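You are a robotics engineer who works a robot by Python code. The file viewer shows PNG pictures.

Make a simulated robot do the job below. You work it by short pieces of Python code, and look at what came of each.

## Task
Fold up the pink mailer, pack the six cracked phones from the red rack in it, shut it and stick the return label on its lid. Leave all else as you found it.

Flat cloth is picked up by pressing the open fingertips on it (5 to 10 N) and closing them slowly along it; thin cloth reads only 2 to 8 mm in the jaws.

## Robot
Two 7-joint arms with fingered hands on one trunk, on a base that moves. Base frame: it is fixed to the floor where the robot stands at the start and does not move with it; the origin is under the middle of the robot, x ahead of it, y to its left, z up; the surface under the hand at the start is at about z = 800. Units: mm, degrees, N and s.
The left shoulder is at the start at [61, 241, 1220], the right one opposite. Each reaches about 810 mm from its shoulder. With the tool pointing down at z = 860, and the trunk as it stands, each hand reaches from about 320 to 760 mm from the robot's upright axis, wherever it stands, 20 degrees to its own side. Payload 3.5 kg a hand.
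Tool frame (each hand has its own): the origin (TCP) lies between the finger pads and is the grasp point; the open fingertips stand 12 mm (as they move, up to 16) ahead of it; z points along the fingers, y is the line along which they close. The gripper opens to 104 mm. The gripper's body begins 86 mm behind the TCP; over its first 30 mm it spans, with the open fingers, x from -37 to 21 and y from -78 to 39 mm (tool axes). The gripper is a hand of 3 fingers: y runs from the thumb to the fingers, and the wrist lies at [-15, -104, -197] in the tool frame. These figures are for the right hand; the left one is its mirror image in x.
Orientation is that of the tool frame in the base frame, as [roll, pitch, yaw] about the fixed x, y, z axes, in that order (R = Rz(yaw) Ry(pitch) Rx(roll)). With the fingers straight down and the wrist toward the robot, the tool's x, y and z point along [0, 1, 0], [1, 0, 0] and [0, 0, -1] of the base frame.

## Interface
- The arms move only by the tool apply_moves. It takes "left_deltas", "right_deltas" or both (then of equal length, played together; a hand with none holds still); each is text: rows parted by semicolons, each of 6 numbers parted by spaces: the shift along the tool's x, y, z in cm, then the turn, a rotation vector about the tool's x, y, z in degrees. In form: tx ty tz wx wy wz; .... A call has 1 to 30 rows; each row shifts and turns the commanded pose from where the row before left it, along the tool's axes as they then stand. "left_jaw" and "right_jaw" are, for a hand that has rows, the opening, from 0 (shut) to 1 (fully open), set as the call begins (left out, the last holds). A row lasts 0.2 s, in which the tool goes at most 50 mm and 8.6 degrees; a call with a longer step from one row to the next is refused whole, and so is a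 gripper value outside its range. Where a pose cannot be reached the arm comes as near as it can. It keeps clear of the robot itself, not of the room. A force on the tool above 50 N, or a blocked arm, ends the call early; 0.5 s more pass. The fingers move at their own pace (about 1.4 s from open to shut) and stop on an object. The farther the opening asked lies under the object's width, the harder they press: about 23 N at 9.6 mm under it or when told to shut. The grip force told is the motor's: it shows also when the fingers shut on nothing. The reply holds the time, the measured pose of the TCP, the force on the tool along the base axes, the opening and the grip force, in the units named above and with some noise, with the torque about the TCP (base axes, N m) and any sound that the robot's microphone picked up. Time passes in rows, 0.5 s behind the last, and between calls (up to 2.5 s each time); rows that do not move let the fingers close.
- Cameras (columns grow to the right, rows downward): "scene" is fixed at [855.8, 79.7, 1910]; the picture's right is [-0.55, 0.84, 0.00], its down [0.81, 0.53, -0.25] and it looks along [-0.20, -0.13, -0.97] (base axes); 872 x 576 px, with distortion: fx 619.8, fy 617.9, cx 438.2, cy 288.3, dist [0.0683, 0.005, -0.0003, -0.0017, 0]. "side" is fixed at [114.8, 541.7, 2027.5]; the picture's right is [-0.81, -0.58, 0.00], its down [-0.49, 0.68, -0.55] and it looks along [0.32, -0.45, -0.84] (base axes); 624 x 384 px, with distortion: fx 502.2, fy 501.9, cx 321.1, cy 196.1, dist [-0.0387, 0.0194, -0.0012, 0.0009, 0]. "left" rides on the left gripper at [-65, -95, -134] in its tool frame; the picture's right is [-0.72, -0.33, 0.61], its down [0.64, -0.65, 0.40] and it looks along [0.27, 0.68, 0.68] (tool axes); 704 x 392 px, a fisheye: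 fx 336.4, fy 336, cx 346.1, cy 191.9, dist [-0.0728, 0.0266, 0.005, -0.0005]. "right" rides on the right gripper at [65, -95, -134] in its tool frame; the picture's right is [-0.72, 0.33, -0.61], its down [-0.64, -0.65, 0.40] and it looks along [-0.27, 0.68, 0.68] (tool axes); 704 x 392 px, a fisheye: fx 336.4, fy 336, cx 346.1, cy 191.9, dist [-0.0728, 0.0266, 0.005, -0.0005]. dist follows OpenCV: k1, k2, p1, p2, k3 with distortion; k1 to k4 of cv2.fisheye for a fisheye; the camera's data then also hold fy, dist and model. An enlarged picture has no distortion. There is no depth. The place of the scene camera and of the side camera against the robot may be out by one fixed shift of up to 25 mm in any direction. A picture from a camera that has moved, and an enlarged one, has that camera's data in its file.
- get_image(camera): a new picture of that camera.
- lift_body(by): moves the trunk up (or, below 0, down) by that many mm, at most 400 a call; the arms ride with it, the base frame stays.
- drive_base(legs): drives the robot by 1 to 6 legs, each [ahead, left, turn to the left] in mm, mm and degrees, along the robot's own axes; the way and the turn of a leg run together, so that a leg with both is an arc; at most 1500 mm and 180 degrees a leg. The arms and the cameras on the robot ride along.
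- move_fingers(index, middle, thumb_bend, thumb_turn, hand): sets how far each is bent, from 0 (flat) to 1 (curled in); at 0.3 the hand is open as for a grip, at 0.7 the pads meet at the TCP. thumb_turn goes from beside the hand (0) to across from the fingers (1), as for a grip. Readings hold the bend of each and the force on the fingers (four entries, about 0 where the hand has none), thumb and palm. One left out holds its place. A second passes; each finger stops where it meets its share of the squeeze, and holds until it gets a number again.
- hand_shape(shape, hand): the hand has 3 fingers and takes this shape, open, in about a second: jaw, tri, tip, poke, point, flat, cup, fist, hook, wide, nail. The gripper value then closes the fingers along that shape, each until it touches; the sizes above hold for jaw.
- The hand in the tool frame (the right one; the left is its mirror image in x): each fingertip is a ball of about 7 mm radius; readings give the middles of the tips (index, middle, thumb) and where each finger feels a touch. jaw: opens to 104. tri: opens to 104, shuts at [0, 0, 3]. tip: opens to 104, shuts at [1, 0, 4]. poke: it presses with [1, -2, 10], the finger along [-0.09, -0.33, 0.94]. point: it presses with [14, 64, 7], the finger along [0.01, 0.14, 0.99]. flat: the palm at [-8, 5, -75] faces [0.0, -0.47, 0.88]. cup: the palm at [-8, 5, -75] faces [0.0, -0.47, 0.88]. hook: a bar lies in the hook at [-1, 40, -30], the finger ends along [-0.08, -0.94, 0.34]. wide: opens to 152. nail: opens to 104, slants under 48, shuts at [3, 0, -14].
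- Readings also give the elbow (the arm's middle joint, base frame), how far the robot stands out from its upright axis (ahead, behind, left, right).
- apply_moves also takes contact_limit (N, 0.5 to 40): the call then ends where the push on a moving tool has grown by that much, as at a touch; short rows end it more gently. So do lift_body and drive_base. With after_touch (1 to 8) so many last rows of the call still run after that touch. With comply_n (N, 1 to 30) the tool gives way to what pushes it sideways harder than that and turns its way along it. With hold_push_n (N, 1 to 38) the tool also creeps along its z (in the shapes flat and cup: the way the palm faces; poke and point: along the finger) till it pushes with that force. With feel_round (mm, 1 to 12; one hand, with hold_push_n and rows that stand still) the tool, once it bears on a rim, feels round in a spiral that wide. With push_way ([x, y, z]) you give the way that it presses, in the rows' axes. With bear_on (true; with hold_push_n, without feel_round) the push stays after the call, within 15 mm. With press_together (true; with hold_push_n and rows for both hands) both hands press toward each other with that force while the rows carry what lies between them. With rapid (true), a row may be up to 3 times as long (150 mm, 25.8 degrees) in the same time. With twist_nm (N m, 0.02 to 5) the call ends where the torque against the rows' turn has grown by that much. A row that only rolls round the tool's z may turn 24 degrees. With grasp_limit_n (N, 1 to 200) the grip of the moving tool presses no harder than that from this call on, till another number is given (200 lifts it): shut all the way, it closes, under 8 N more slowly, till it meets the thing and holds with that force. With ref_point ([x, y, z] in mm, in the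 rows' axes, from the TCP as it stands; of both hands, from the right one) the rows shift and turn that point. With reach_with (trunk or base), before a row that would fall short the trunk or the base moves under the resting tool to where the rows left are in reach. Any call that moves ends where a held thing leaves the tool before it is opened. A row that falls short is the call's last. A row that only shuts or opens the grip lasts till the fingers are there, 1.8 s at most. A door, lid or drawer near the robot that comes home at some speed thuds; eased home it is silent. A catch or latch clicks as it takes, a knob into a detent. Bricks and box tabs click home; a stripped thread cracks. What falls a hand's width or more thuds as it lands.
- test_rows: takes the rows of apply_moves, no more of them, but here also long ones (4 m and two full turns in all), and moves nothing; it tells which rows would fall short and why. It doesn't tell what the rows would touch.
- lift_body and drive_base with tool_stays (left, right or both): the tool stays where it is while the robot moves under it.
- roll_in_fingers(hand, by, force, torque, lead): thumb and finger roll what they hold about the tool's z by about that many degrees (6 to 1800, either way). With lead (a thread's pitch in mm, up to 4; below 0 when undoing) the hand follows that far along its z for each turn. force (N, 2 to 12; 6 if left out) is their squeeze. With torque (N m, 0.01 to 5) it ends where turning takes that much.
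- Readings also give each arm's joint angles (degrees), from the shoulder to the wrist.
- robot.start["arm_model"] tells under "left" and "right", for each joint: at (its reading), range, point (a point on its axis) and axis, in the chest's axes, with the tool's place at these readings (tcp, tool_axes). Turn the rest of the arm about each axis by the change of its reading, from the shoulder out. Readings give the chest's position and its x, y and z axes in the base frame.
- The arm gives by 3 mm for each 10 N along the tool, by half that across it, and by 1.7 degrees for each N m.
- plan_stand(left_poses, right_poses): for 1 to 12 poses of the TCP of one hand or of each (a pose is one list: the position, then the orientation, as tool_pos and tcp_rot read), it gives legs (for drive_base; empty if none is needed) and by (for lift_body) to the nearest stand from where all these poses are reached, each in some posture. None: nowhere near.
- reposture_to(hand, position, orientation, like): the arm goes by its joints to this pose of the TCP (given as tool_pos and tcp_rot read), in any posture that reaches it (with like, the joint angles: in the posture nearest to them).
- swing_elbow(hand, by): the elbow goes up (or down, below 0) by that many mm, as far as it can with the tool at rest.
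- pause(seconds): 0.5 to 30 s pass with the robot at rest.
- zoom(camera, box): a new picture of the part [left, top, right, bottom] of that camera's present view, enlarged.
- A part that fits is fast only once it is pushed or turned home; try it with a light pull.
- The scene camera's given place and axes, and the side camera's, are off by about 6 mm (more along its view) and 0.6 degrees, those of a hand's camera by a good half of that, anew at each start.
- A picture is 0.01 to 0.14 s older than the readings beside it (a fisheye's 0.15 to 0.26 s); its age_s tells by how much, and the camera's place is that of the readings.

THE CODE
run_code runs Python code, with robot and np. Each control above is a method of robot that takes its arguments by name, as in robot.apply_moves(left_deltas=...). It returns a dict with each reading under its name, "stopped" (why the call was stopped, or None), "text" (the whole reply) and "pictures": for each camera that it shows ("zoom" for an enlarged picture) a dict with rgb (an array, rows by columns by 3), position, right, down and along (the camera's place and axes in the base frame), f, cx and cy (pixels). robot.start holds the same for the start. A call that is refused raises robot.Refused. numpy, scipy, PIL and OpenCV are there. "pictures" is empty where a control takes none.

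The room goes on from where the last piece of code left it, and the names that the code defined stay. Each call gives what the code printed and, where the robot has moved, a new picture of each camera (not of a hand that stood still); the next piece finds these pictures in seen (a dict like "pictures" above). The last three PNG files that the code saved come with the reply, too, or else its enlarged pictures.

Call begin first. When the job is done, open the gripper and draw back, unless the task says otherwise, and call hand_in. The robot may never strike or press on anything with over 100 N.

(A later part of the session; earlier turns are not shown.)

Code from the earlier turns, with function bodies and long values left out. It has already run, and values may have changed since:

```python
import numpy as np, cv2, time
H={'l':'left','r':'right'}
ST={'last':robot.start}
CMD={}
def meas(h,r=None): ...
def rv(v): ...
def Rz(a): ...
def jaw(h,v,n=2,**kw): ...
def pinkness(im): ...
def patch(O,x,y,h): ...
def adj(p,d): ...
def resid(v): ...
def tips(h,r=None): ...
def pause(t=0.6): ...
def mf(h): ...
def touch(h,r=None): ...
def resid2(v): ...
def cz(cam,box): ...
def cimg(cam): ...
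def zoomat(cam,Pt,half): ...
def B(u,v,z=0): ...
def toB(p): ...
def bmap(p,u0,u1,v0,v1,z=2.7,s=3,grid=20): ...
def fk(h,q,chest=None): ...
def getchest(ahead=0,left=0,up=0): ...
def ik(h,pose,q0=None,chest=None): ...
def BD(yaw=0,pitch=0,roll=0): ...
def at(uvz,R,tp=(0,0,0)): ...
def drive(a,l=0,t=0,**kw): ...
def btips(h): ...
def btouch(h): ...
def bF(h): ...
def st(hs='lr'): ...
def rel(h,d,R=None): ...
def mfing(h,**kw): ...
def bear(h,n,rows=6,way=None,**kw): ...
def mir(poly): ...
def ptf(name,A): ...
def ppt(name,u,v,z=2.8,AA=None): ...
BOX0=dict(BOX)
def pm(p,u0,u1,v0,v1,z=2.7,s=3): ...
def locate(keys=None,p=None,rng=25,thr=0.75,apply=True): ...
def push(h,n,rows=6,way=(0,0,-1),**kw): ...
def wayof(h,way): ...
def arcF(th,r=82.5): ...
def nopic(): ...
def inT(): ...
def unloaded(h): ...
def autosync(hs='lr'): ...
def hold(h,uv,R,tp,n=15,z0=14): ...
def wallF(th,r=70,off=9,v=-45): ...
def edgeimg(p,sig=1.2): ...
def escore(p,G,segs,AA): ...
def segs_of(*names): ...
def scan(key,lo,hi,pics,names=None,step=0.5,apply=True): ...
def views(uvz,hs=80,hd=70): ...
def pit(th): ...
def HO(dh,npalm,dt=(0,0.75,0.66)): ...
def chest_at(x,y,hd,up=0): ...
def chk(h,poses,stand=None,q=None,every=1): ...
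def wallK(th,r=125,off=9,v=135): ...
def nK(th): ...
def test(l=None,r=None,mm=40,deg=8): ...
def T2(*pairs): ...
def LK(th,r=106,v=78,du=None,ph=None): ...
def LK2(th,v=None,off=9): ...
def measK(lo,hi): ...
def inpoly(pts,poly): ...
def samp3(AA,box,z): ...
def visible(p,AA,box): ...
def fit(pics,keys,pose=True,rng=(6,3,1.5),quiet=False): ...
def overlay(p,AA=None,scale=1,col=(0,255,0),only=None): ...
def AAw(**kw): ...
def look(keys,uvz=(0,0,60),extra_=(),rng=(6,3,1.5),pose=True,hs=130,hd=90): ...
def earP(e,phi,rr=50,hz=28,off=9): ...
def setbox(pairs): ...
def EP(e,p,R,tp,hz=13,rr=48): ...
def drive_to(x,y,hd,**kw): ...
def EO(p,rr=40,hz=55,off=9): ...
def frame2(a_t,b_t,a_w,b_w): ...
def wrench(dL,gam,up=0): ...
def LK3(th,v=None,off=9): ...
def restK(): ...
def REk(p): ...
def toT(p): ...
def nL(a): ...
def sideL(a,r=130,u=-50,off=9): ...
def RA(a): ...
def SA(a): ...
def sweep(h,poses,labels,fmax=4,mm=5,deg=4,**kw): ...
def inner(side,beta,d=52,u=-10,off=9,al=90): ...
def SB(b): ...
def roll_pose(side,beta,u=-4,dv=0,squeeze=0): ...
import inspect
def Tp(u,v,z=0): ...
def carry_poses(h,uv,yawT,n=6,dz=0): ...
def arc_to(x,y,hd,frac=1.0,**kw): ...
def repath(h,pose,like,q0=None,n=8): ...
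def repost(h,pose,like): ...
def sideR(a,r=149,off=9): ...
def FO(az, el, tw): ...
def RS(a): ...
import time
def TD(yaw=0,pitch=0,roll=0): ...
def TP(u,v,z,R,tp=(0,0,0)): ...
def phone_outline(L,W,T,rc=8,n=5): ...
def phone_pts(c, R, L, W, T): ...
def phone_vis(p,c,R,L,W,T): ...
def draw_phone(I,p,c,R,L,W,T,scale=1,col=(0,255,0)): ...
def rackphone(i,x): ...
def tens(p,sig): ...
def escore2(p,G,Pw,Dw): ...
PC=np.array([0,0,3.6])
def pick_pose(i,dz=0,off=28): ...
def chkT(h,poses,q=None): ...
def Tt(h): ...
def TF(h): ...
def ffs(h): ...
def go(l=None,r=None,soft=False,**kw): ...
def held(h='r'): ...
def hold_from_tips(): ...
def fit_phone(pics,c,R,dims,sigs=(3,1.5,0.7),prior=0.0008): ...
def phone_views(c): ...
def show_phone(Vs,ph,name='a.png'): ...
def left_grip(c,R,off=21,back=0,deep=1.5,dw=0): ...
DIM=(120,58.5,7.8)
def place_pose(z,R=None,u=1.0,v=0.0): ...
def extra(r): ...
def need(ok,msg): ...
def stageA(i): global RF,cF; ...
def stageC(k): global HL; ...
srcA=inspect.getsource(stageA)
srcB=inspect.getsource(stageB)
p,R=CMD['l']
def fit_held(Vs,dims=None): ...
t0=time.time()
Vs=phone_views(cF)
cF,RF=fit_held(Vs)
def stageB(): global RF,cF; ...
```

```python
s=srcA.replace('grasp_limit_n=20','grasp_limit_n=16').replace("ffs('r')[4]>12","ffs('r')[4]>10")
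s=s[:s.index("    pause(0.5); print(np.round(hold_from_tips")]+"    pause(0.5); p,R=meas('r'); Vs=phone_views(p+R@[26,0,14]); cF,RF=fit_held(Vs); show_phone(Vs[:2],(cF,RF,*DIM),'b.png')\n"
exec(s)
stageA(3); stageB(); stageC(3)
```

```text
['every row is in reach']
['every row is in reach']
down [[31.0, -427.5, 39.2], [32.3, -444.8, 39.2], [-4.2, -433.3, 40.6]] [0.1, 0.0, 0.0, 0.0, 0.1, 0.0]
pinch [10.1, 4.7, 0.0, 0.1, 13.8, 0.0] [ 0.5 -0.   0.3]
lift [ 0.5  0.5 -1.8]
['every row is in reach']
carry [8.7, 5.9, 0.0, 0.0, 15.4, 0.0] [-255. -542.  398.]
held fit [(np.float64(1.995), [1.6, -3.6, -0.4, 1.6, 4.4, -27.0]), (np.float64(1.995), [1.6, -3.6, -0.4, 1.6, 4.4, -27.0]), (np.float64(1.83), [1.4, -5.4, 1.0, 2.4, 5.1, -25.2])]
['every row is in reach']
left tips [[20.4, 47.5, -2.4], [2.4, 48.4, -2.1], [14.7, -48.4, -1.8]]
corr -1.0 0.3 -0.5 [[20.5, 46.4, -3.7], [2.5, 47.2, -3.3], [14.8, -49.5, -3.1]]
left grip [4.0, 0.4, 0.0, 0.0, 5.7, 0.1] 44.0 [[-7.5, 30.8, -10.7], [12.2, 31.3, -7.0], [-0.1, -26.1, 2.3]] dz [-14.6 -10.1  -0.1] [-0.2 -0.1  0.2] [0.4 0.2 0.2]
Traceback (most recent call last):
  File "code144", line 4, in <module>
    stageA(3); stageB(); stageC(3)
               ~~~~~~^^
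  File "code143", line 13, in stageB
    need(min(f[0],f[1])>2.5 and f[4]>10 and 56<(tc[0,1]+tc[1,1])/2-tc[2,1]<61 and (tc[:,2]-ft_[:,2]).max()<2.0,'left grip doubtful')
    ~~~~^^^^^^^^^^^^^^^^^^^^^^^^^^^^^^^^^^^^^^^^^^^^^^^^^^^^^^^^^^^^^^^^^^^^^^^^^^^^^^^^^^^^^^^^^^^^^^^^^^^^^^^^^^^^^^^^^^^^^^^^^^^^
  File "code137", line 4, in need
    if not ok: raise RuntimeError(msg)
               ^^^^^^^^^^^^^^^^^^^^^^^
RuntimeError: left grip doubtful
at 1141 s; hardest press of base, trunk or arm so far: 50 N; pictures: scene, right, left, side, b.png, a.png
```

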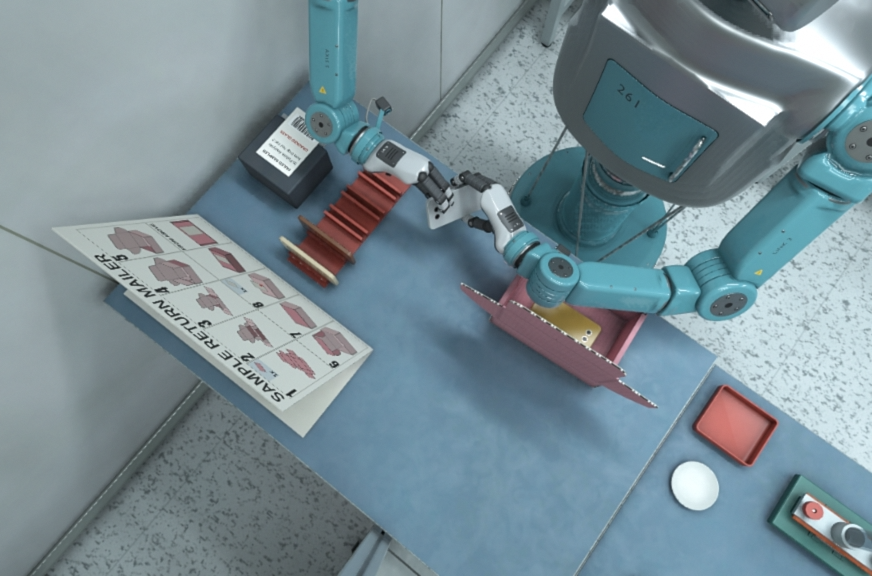

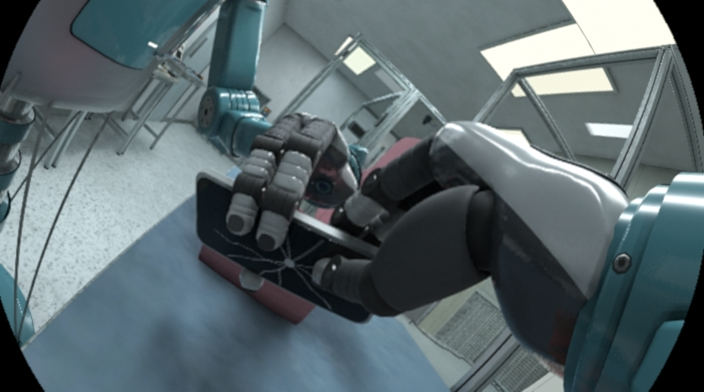

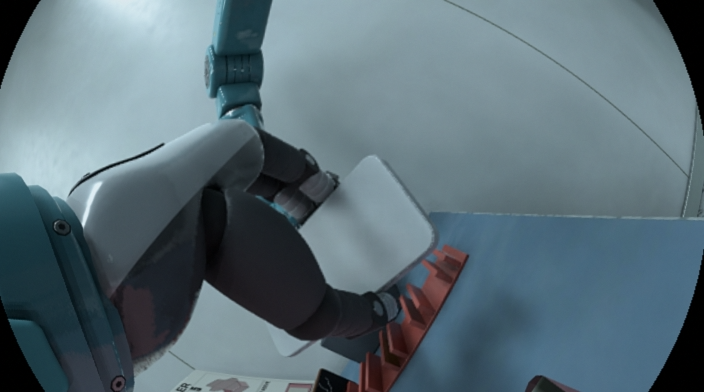

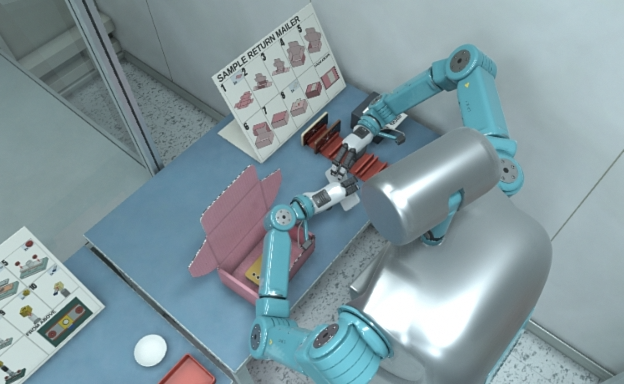

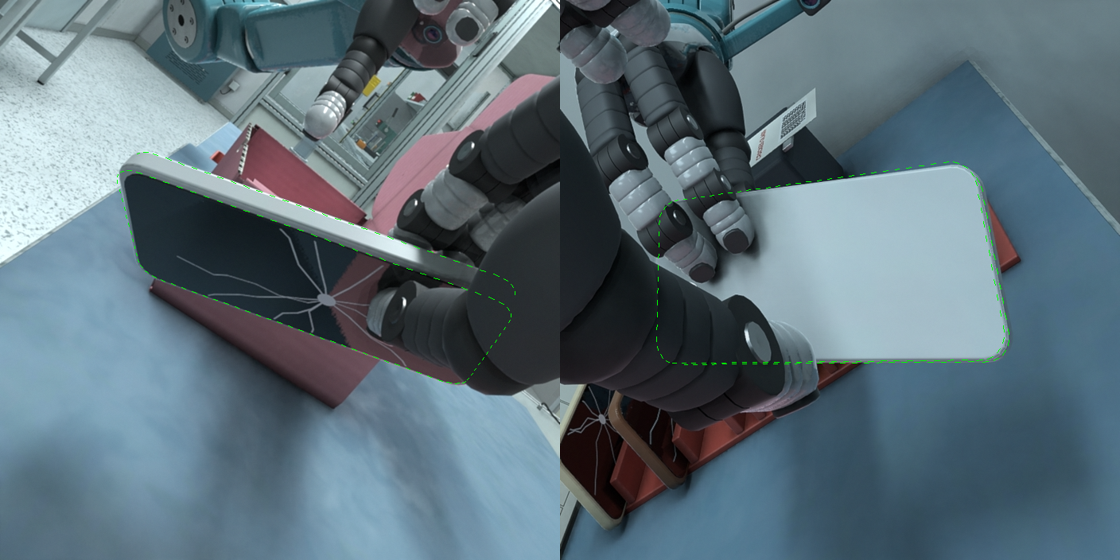

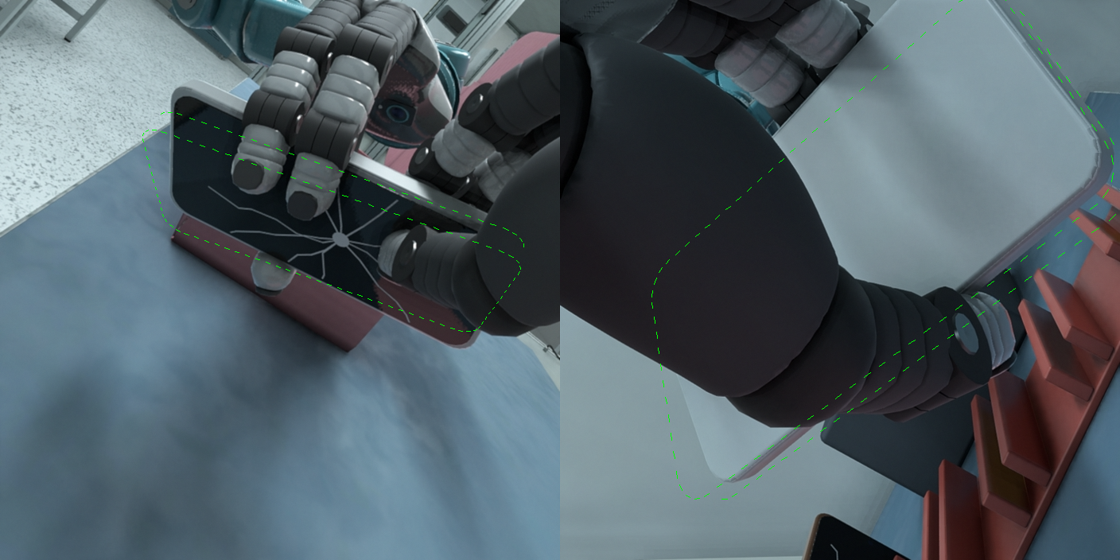

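```python
jaw('r',0.0,n=1,grasp_limit_n=21)
jaw('l',0.78,n=3); p,R=CMD['l']; go(l=(p+R@[0,0,-50],R),mm=12,quiet=True); print(ffs('r'),ST['last']['right_fingertips'],ST['last']['right_joint angles'])
sf=inspect.getsource(fit_held).replace('range(-22,3,3)','range(-37,3,3)').replace('(-10,-7,-4,-1,2)','(-8,-4,0,4,8)').replace('[:6]','[:4]'); exec(sf)
p,R=meas('r'); Vs=phone_views(p+R@[26,0,14]); cF,RF=fit_held(Vs); show_phone(Vs,(cF,RF,*DIM))
```

```text
[10.9, 6.4, 0.0, 0.0, 18.2, 0.1] [[7.3, 7.0, 3.7], [-13.1, 8.8, 4.4], [0.2, -8.9, 1.7]] [-66.1, 129.5, 29.0, 91.6, 28.8, 65.9, 39.7]
held fit [(np.float64(1.914), [3.0, -3.2, 0.1, 6.5, 3.0, -33.4]), (np.float64(1.907), [3.0, -3.3, 0.4, 6.6, 3.0, -33.6]), (np.float64(1.839), [3.0, -4.0, 1.0, 6.8, 3.4, -33.0])]
at 1145 s; hardest press of base, trunk or arm so far: 50 N; pictures: scene, left, side, a.png
```

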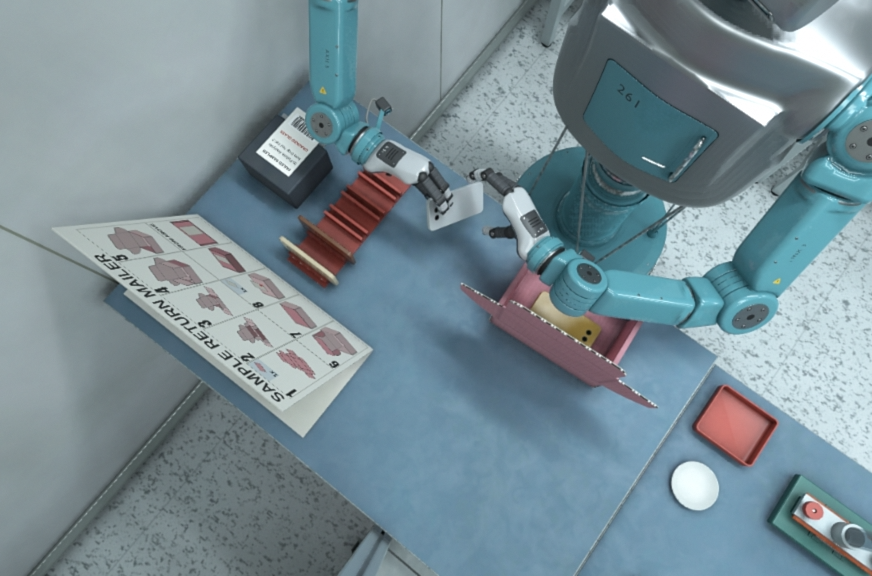

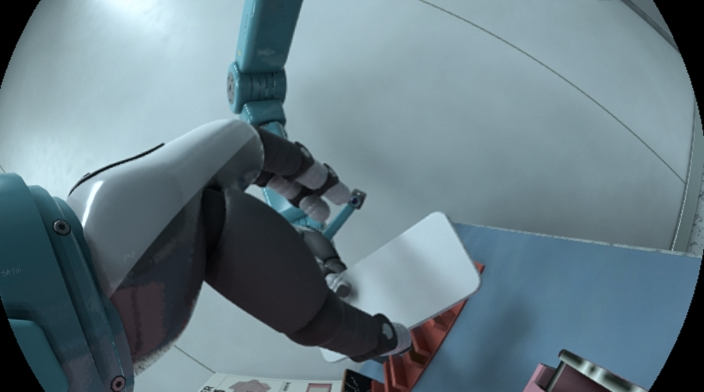

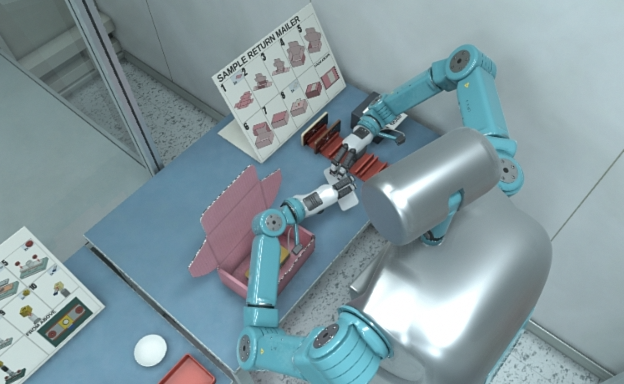

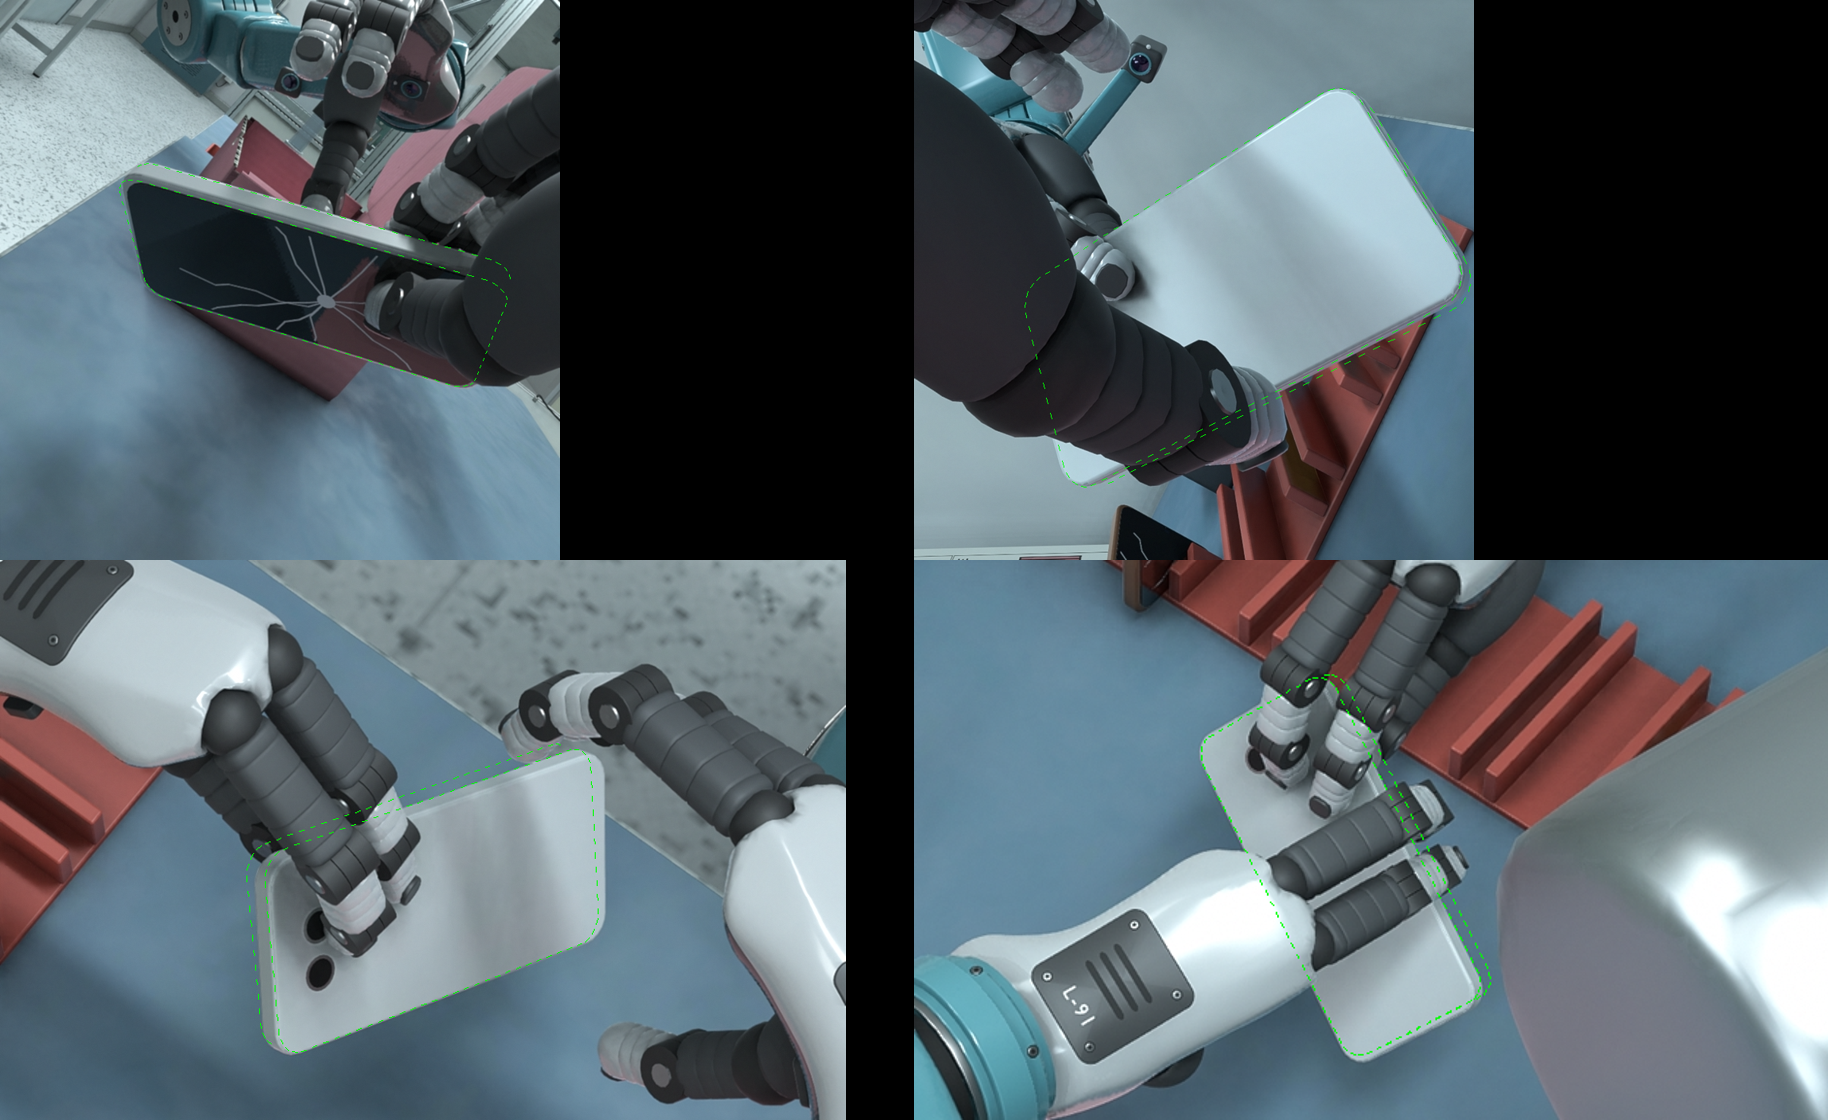

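```python
def tch(): return np.array([x if isinstance(x,list) else [np.nan]*3 for x in ST['last']['left_touch']]) if isinstance(ST['last']['left_touch'],list) else np.full((3,3),np.nan)
def stageB(depth=2.0):
    global cF,RF
    g0=left_grip(cF,RF,off=15,back=35,deep=depth); g1=left_grip(cF,RF,off=15,deep=depth); need(test(l=[g0,g1]),'reach')
    go(l=g0,mm=20,quiet=True); r=go(l=g1,mm=6,quiet=True,contact_limit=3); need(not r['stopped'],'touch at approach')
    tt=[]
    for k in range(2): pause(0.5); tt.append((tips('l')-cF)@RF)
    t=np.mean(tt,0); print('left tips',np.round(t,1).tolist())
    zf=t[:2,2].mean(); zt_=t[2,2]; dz=-depth-(zf+zt_)/2; ang=np.degrees((zt_-zf)/95); dy=-(t[:2,1].mean()+t[2,1])/2-0.7
    p,R=CMD['l']; Q=rv(RF[:,0]*ang); go(l=(p+RF@[0,dy,dz],Q@R),quiet=True)
    jaw('l',0.6,n=2); jaw('l',0.525,n=3); d=tch()[:,2]-np.array(ST['last']['left_fingertips'])[:,2]; print('light',ffs('l'),np.round(d,1))
    need(not (np.nan_to_num(np.abs(d))>2.5).any(),'light touch off the edge')
    jaw('l',0.43,n=3); f=ffs('l'); tc=tch(); d=tc[:,2]-np.array(ST['last']['left_fingertips'])[:,2]
    print('left grip',f,ST['last']['left_gripper_width'],tc.tolist(),'dz',np.round(d,1),TF('l'),TF('r'))
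    Vs=phone_views(cF)[:2]; show_phone(Vs,(cF,RF,*DIM),'a.png')
    need(min(f[0],f[1])>2.5 and f[4]>10 and 56<(tc[0,1]+tc[1,1])/2-tc[2,1]<61 and np.abs(d).max()<2.2,'left grip doubtful')
p,R=CMD['r']; Q=rv(RF[:,2]*22); pr=(p,Q@R); chkT('r',[pr])
if test(r=pr):
    pl=TP(-135,-175,172,TD(-90,45),PC); go(l=pl,mm=15,quiet=True)
    r=go(r=pr,deg=3,quiet=True); print(r['right_joint angles'],np.round(toT(r['right_elbow'])),ffs('r'))
    p,R=meas('r'); Vs=phone_views(p+R@[20,0,22]); cF,RF=fit_held(Vs); show_phone(Vs[:2],(cF,RF,*DIM),'b.png')
    stageB()
```

```text
r [ -90 -264  124] err 7 3 q [-66 147  17  77  36  85  52] elbow [-198 -476  408] wrist [ -20 -466  192]
['right hand would fall short: row 1 (row 1: joint 1, 2 at its end (1 is at the shoulder); short by 1.0 mm and 7.0 degrees; another posture of the arm reaches the last pose; with reach_with the robot looks for a place from which the rows are in reach)']
at 1145 s; hardest press of base, trunk or arm so far: 50 N; pictures: scene, side
```

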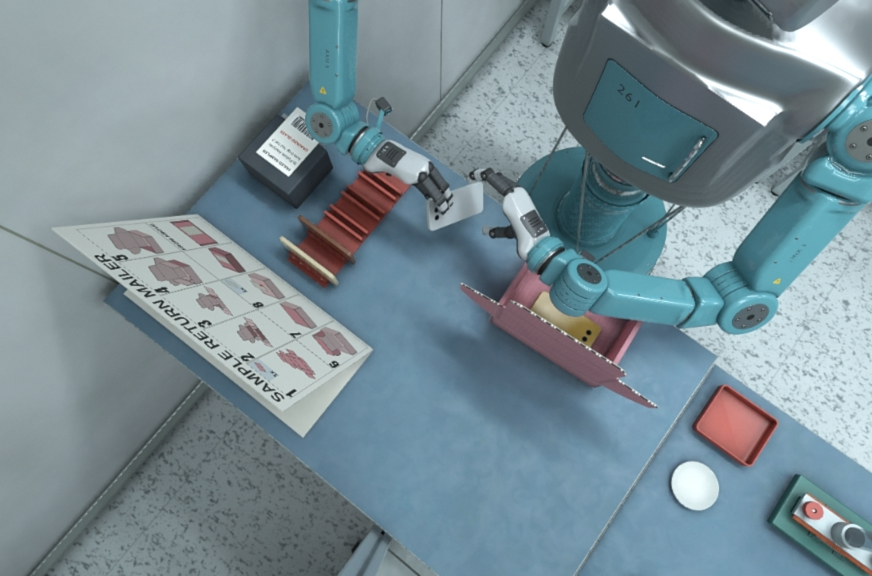

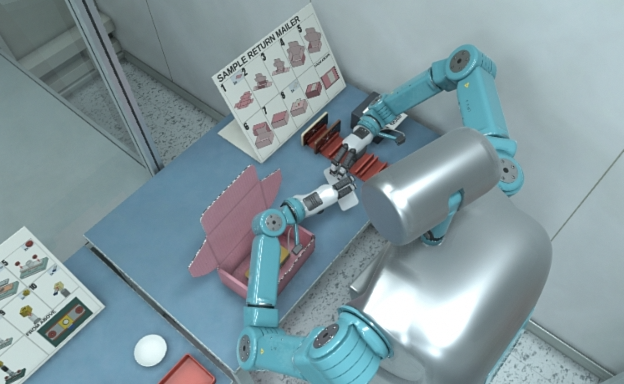

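```python
g1=left_grip(cF,RF,off=15,deep=2); chkT('l',[g1])
kp={'wr':(15,-104,-197),'cam':(-65,-95,-134),'tb':(0,-70,-95),'body':(30,-30,-110)}
Q={k:np.round(toB(g1[0]+g1[1]@np.array(v))) for k,v in kp.items()}; print(Q)
if Q['wr'][2]>140 and Q['wr'][0]<10: stageB()
```

```text
l [-123 -240   97] err 0 0 q [  42    4  -47   82  104  -62 -100] elbow [-249  166  125] wrist [-57 -35 157]
{'wr': array([ 18., -58., 157.]), 'cam': array([-54., -81.,  89.]), 'tb': array([ -18., -149.,  110.]), 'body': array([ -16., -168.,  158.])}
at 1145 s; hardest press of base, trunk or arm so far: 50 N; pictures: none, as the robot has not moved
```

```python
d=Rz(BOX0['yaw'])@np.array([-12,-5,36.]); p,R=CMD['r']; pl,Rl=CMD['l']
if test(r=(p+d,R),l=(pl+d,Rl)):
    r=go(r=(p+d,R),l=(pl+d,Rl),mm=8,quiet=True); print(r['right_joint angles'],np.round(toT(r['right_elbow'])),ffs('r'))
    p,R=meas('r'); Vs=phone_views(cF+d); cF,RF=fit_held(Vs); show_phone(Vs[:2],(cF,RF,*DIM),'b.png')
    g1=left_grip(cF,RF,off=15,deep=2); Q={k:np.round(toB(g1[0]+g1[1]@np.array(v))) for k,v in kp.items()}; print(Q)
    need(Q['cam'][2]>112 and Q['wr'][0]<20,'near the box'); stageB()
```

```text
['every row is in reach']
[-55.6, 128.3, 21.7, 97.8, 30.2, 65.7, 40.6] [-268. -546.  429.] [11.1, 6.2, 0.1, 0.1, 18.2, 0.0]
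held fit [(np.float64(1.726), [2.0, -2.0, 0.0, 5.0, 6.2, -32.4]), (np.float64(1.719), [2.0, -2.4, 0.3, 5.6, 6.6, -32.0]), (np.float64(1.719), [2.0, -2.4, 0.3, 5.6, 6.6, -32.0])]
{'wr': array([ -8., -60., 197.]), 'cam': array([-77., -87., 126.]), 'tb': array([ -37., -152.,  148.]), 'body': array([ -36., -172.,  197.])}
['every row is in reach']
left tips [[24.6, 46.0, -1.4], [5.9, 47.1, -1.9], [16.7, -49.9, -0.4]]
light [0.2, 0.0, 0.0, 0.0, 0.6, 0.0] [ nan  nan -1.6]
left grip [7.4, 5.0, 0.1, 0.1, 12.6, 0.0] 50.2 [[-6.3, 27.9, 1.4], [11.5, 28.3, 2.5], [0.3, -30.3, -0.6]] dz [-2.5 -1.5 -4.2] [-0.  -0.6 -0.1] [-0.2  0.6 -0.6]
Traceback (most recent call last):
  File "code148", line 6, in <module>
    need(Q['cam'][2]>112 and Q['wr'][0]<20,'near the box'); stageB()
                                                            ~~~~~~^^
  File "code146", line 16, in stageB
    need(min(f[0],f[1])>2.5 and f[4]>10 and 56<(tc[0,1]+tc[1,1])/2-tc[2,1]<61 and np.abs(d).max()<2.2,'left grip doubtful')
    ~~~~^^^^^^^^^^^^^^^^^^^^^^^^^^^^^^^^^^^^^^^^^^^^^^^^^^^^^^^^^^^^^^^^^^^^^^^^^^^^^^^^^^^^^^^^^^^^^^^^^^^^^^^^^^^^^^^^^^^
  File "code137", line 4, in need
    if not ok: raise RuntimeError(msg)
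               ^^^^^^^^^^^^^^^^^^^^^^^
RuntimeError: left grip doubtful
at 1155 s; hardest press of base, trunk or arm so far: 50 N; pictures: scene, right, left, side, b.png, a.png
```

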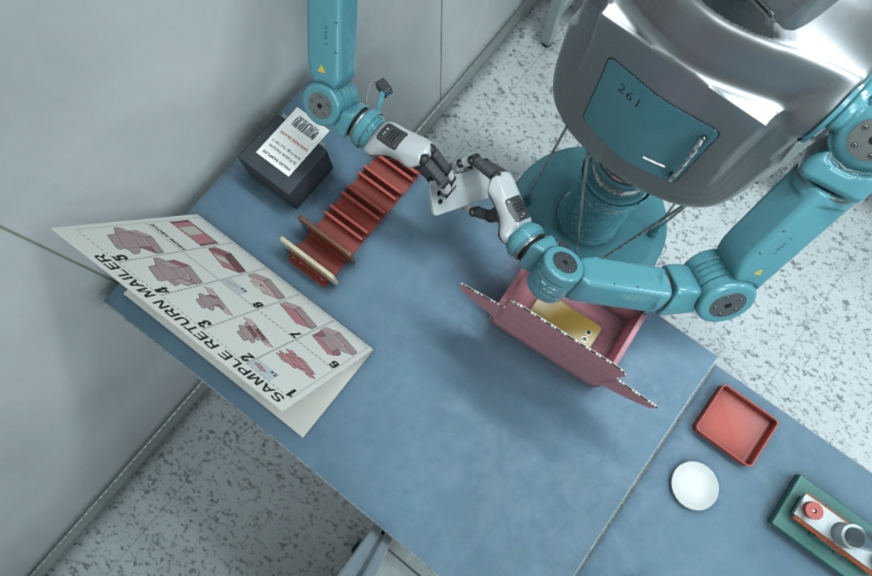

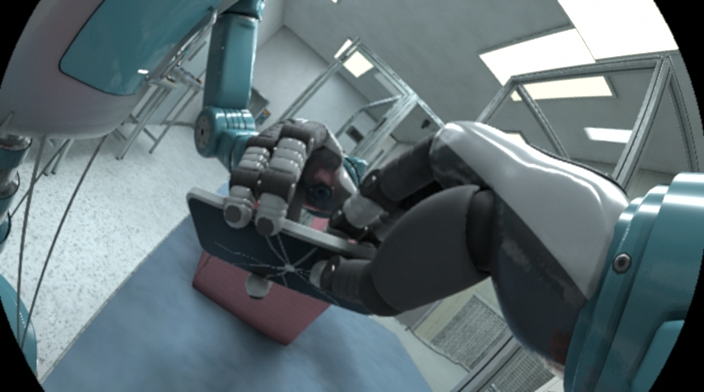

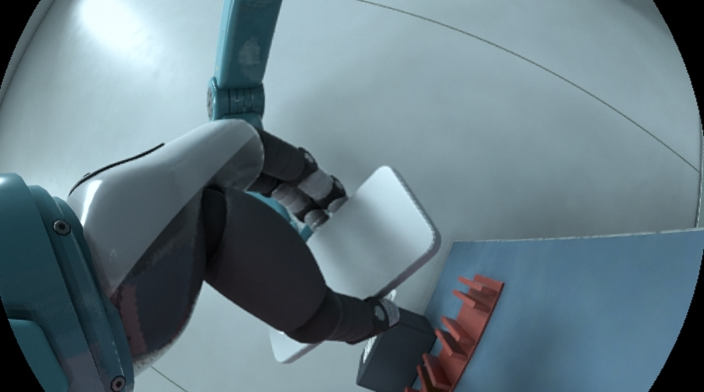

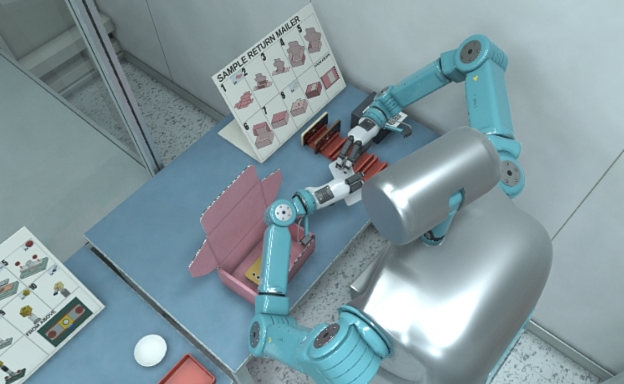

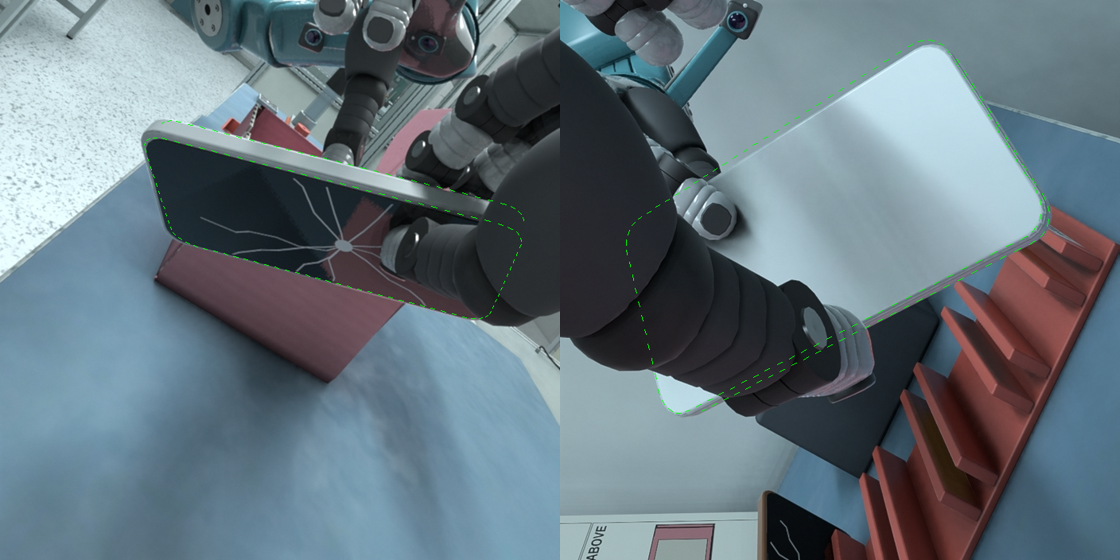

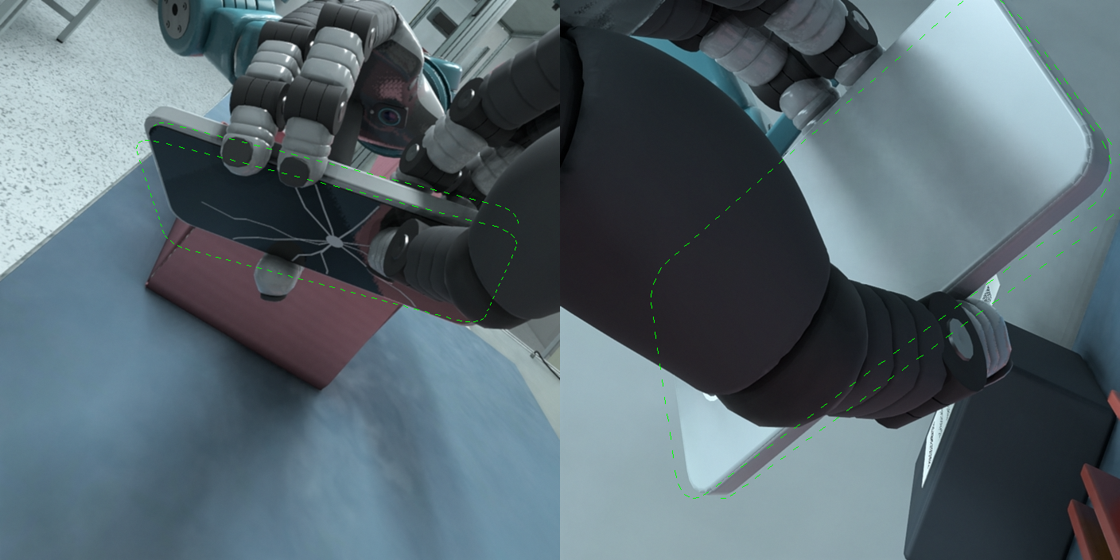

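```python
def regrip(dz,ang=0):
    jaw('l',0.63,n=3); p,R=CMD['l']; go(l=(p+R@[0,0,dz],R@rv([ang,0,0])),quiet=True)
    jaw('l',0.525,n=3); d=tch()[:,2]-np.array(ST['last']['left_fingertips'])[:,2]; print('light',ffs('l'),np.round(d,1))
    jaw('l',0.43,n=3); f=ffs('l'); tc=tch(); d=tc[:,2]-np.array(ST['last']['left_fingertips'])[:,2]
    print('left grip',f,ST['last']['left_gripper_width'],tc.tolist(),'dz',np.round(d,1),TF('l'),TF('r'))
    Vs=phone_views(cF)[:2]; show_phone(Vs,(cF,RF,*DIM),'a.png')
    need(min(f[0],f[1])>2.5 and f[4]>10 and 56<(tc[0,1]+tc[1,1])/2-tc[2,1]<61 and np.abs(d).max()<2.2,'left grip doubtful')
regrip(-2.5,1.0)
```

```text
light [2.1, 0.2, 0.1, 0.0, 4.4, 0.0] [ 0.   nan -0.4]
left grip [9.3, 4.6, 0.0, 0.1, 15.2, 0.0] 50.5 [[-5.1, 27.3, 4.2], [11.5, 28.1, 4.7], [0.2, -29.8, 2.8]] dz [ 0.2  0.6 -0.3] [0.4 1.4 0.1] [-0.3 -1.1 -0.2]
at 1161 s; hardest press of base, trunk or arm so far: 50 N; pictures: scene, side, a.png
```

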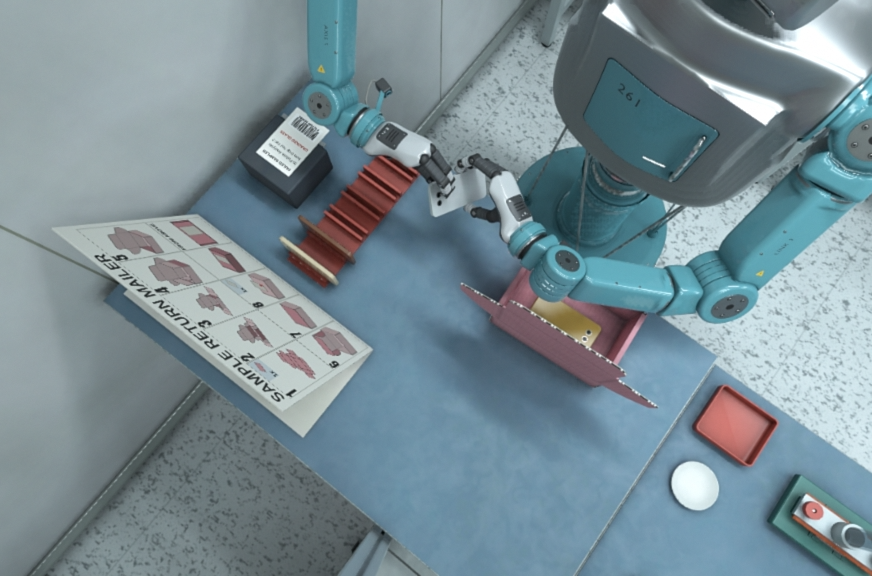

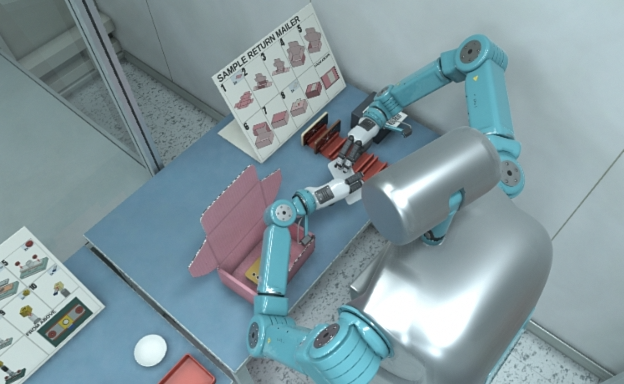

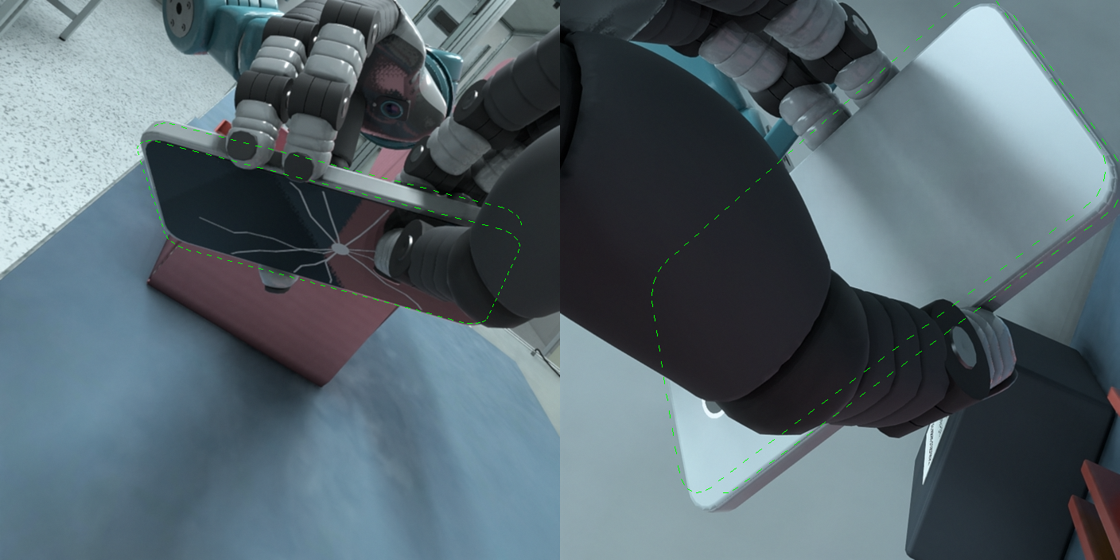

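```python
p,R=CMD['r']; need(test(r=(p+R@[-6,0,-55],R)),'right retreat')
stageC(3); print(ST['last']['right_joint angles'],np.round(toT(ST['last']['right_elbow'])))
```

```text
['every row is in reach']
alone [9.3, 4.5, 0.0, 0.0, 14.5, 0.0] [0.0, 0.0, 0.0, 0.0, 0.1, 0.0]
HL [17.8  0.9  3.9]
['every row is in reach']
STOPPED stopped in row 7 (left hand): the force on the tool changed by as much as was asked; the commanded pose now lies on the row's line, as far along as the tool got
set down at [-0.3  0.4 31.7] for 30.099999999999998 [0.4 0.3 0.3] [9.3, 6.6, 0.1, 0.1, 14.9, 0.0]
let go [0.0, 0.0, 0.2, 0.0, 0.0, 0.0] [] []
[-47.4, 125.3, 17.6, 94.3, 26.8, 72.5, 47.7] [-290. -556.  446.]
at 1180 s; hardest press of base, trunk or arm so far: 50 N; pictures: scene, right, left, side, c.png
```

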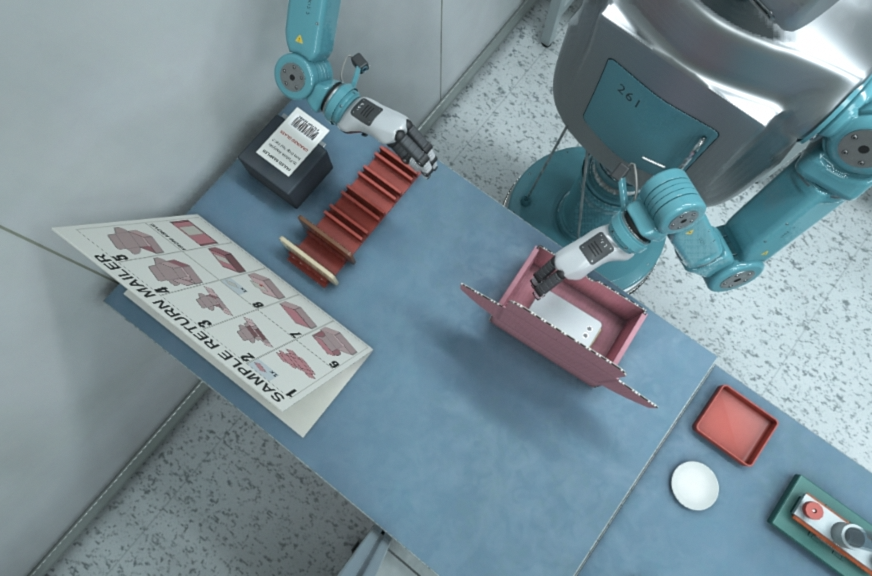

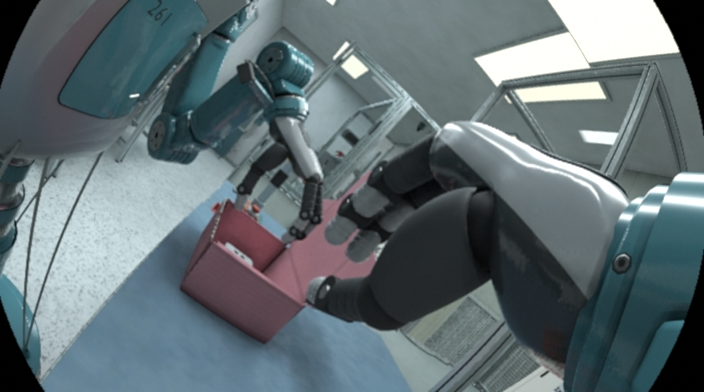

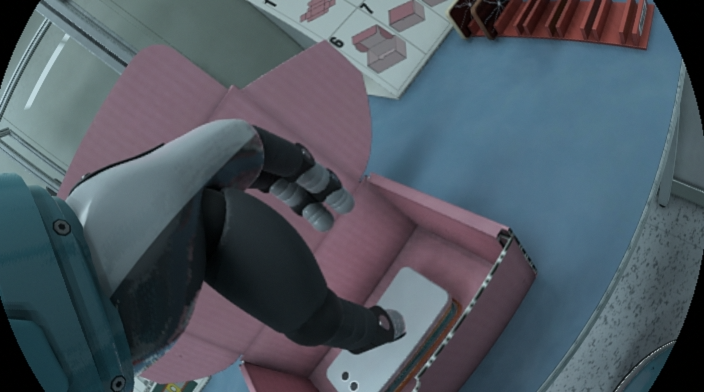

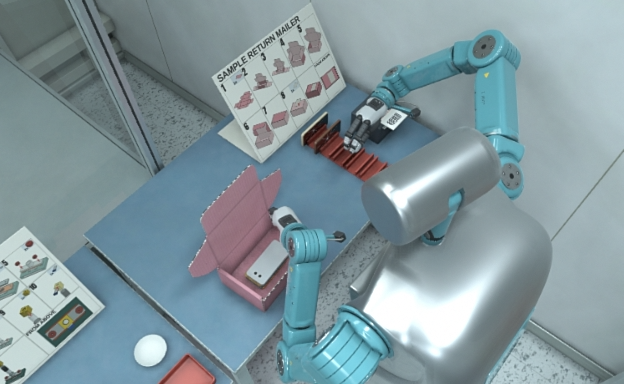

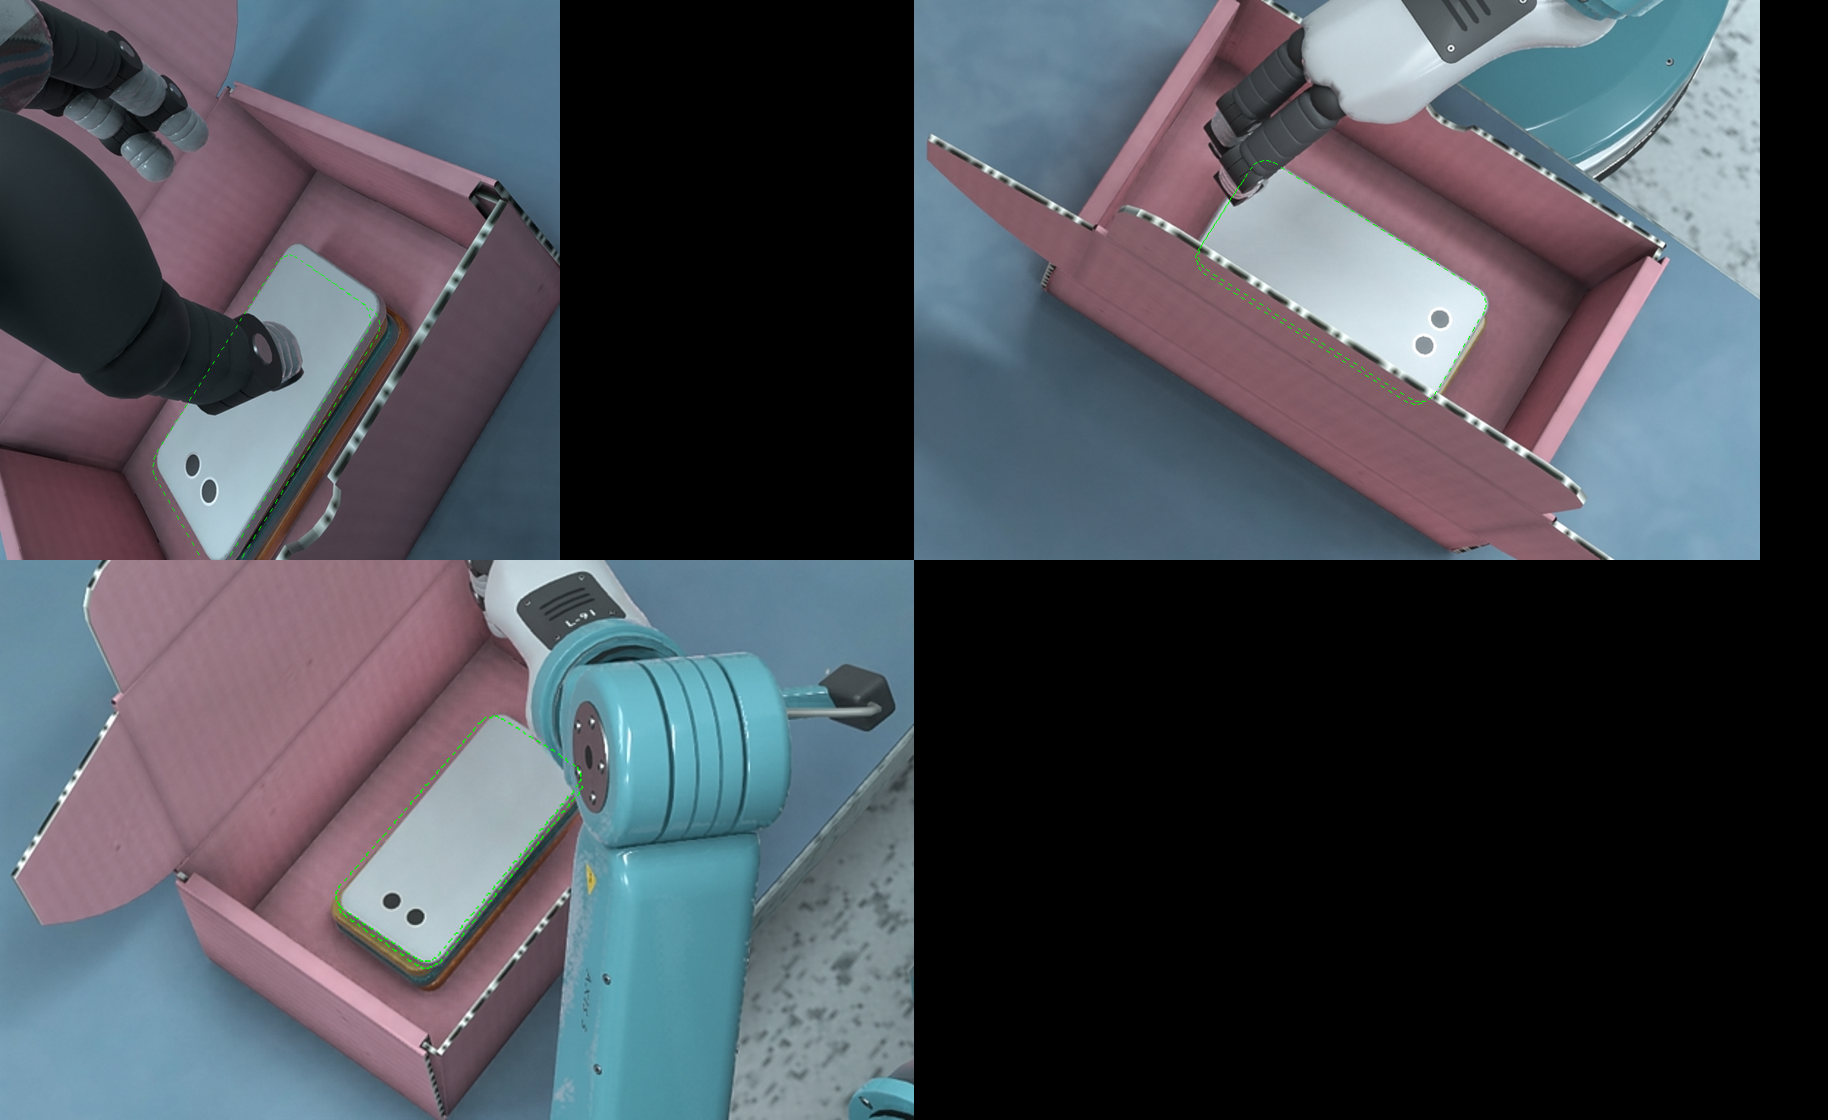

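```python
x0,y0,h0=ST['last']['robot x, y, heading']; STAND_P=(x0,y0,h0)
drive_to(x0+5,y0+80,h0,tool_stays='left')
def repathT(h,pose,like,n=10):
    ch=getchest(); q0=np.array(ST['last'][H[h]+'_joint angles']); q1,e,a=ik(h,pose,np.array(like,float),ch); print('target q',np.round(q1),round(e,1),round(a,1))
    for s in np.linspace(0,1,n+1):
        o=fk(h,q0+(q1-q0)*s,ch); print(round(s,2),'tcp',np.round(toT(o[0])).astype(int),'wrist',np.round(toT(o[2][5])).astype(int),'elbow',np.round(toT(o[2][3])).astype(int))
    return q1
print(np.round(toT(CMD['r'][0])))
pr=TP(-125,-300,170,TD(55,25),PC); q1=repathT('r',pr,[10,45,0,120,80,-70,-35])
```

```text
[103.7, 183.3, -6.1] None []
[-100. -227.  200.]
target q [  3.  44.  28. 122.  98. -79. -40.] 0.0 0.0
0.0 tcp [ -98 -228  201] wrist [ -82 -441  267] elbow [-292 -476  448]
0.1 tcp [ -34 -255  221] wrist [-101 -460  281] elbow [-328 -498  440]
0.2 tcp [  14 -303  240] wrist [-120 -474  292] elbow [-363 -514  425]
0.3 tcp [  40 -358  251] wrist [-139 -484  299] elbow [-395 -525  403]
0.4 tcp [  44 -408  248] wrist [-156 -489  304] elbow [-424 -531  375]
0.5 tcp [  33 -440  231] wrist [-172 -491  306] elbow [-446 -531  342]
0.6 tcp [  11 -447  207] wrist [-185 -489  307] elbow [-462 -525  306]
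0.7 tcp [ -17 -429  184] wrist [-196 -484  307] elbow [-471 -514  268]
0.8 tcp [ -49 -392  170] wrist [-204 -477  307] elbow [-473 -497  231]
0.9 tcp [ -85 -347  167] wrist [-211 -467  307] elbow [-467 -475  195]
1.0 tcp [-126 -301  173] wrist [-216 -456  308] elbow [-454 -449  162]
at 1182 s; hardest press of base, trunk or arm so far: 50 N; pictures: scene, right, side
```

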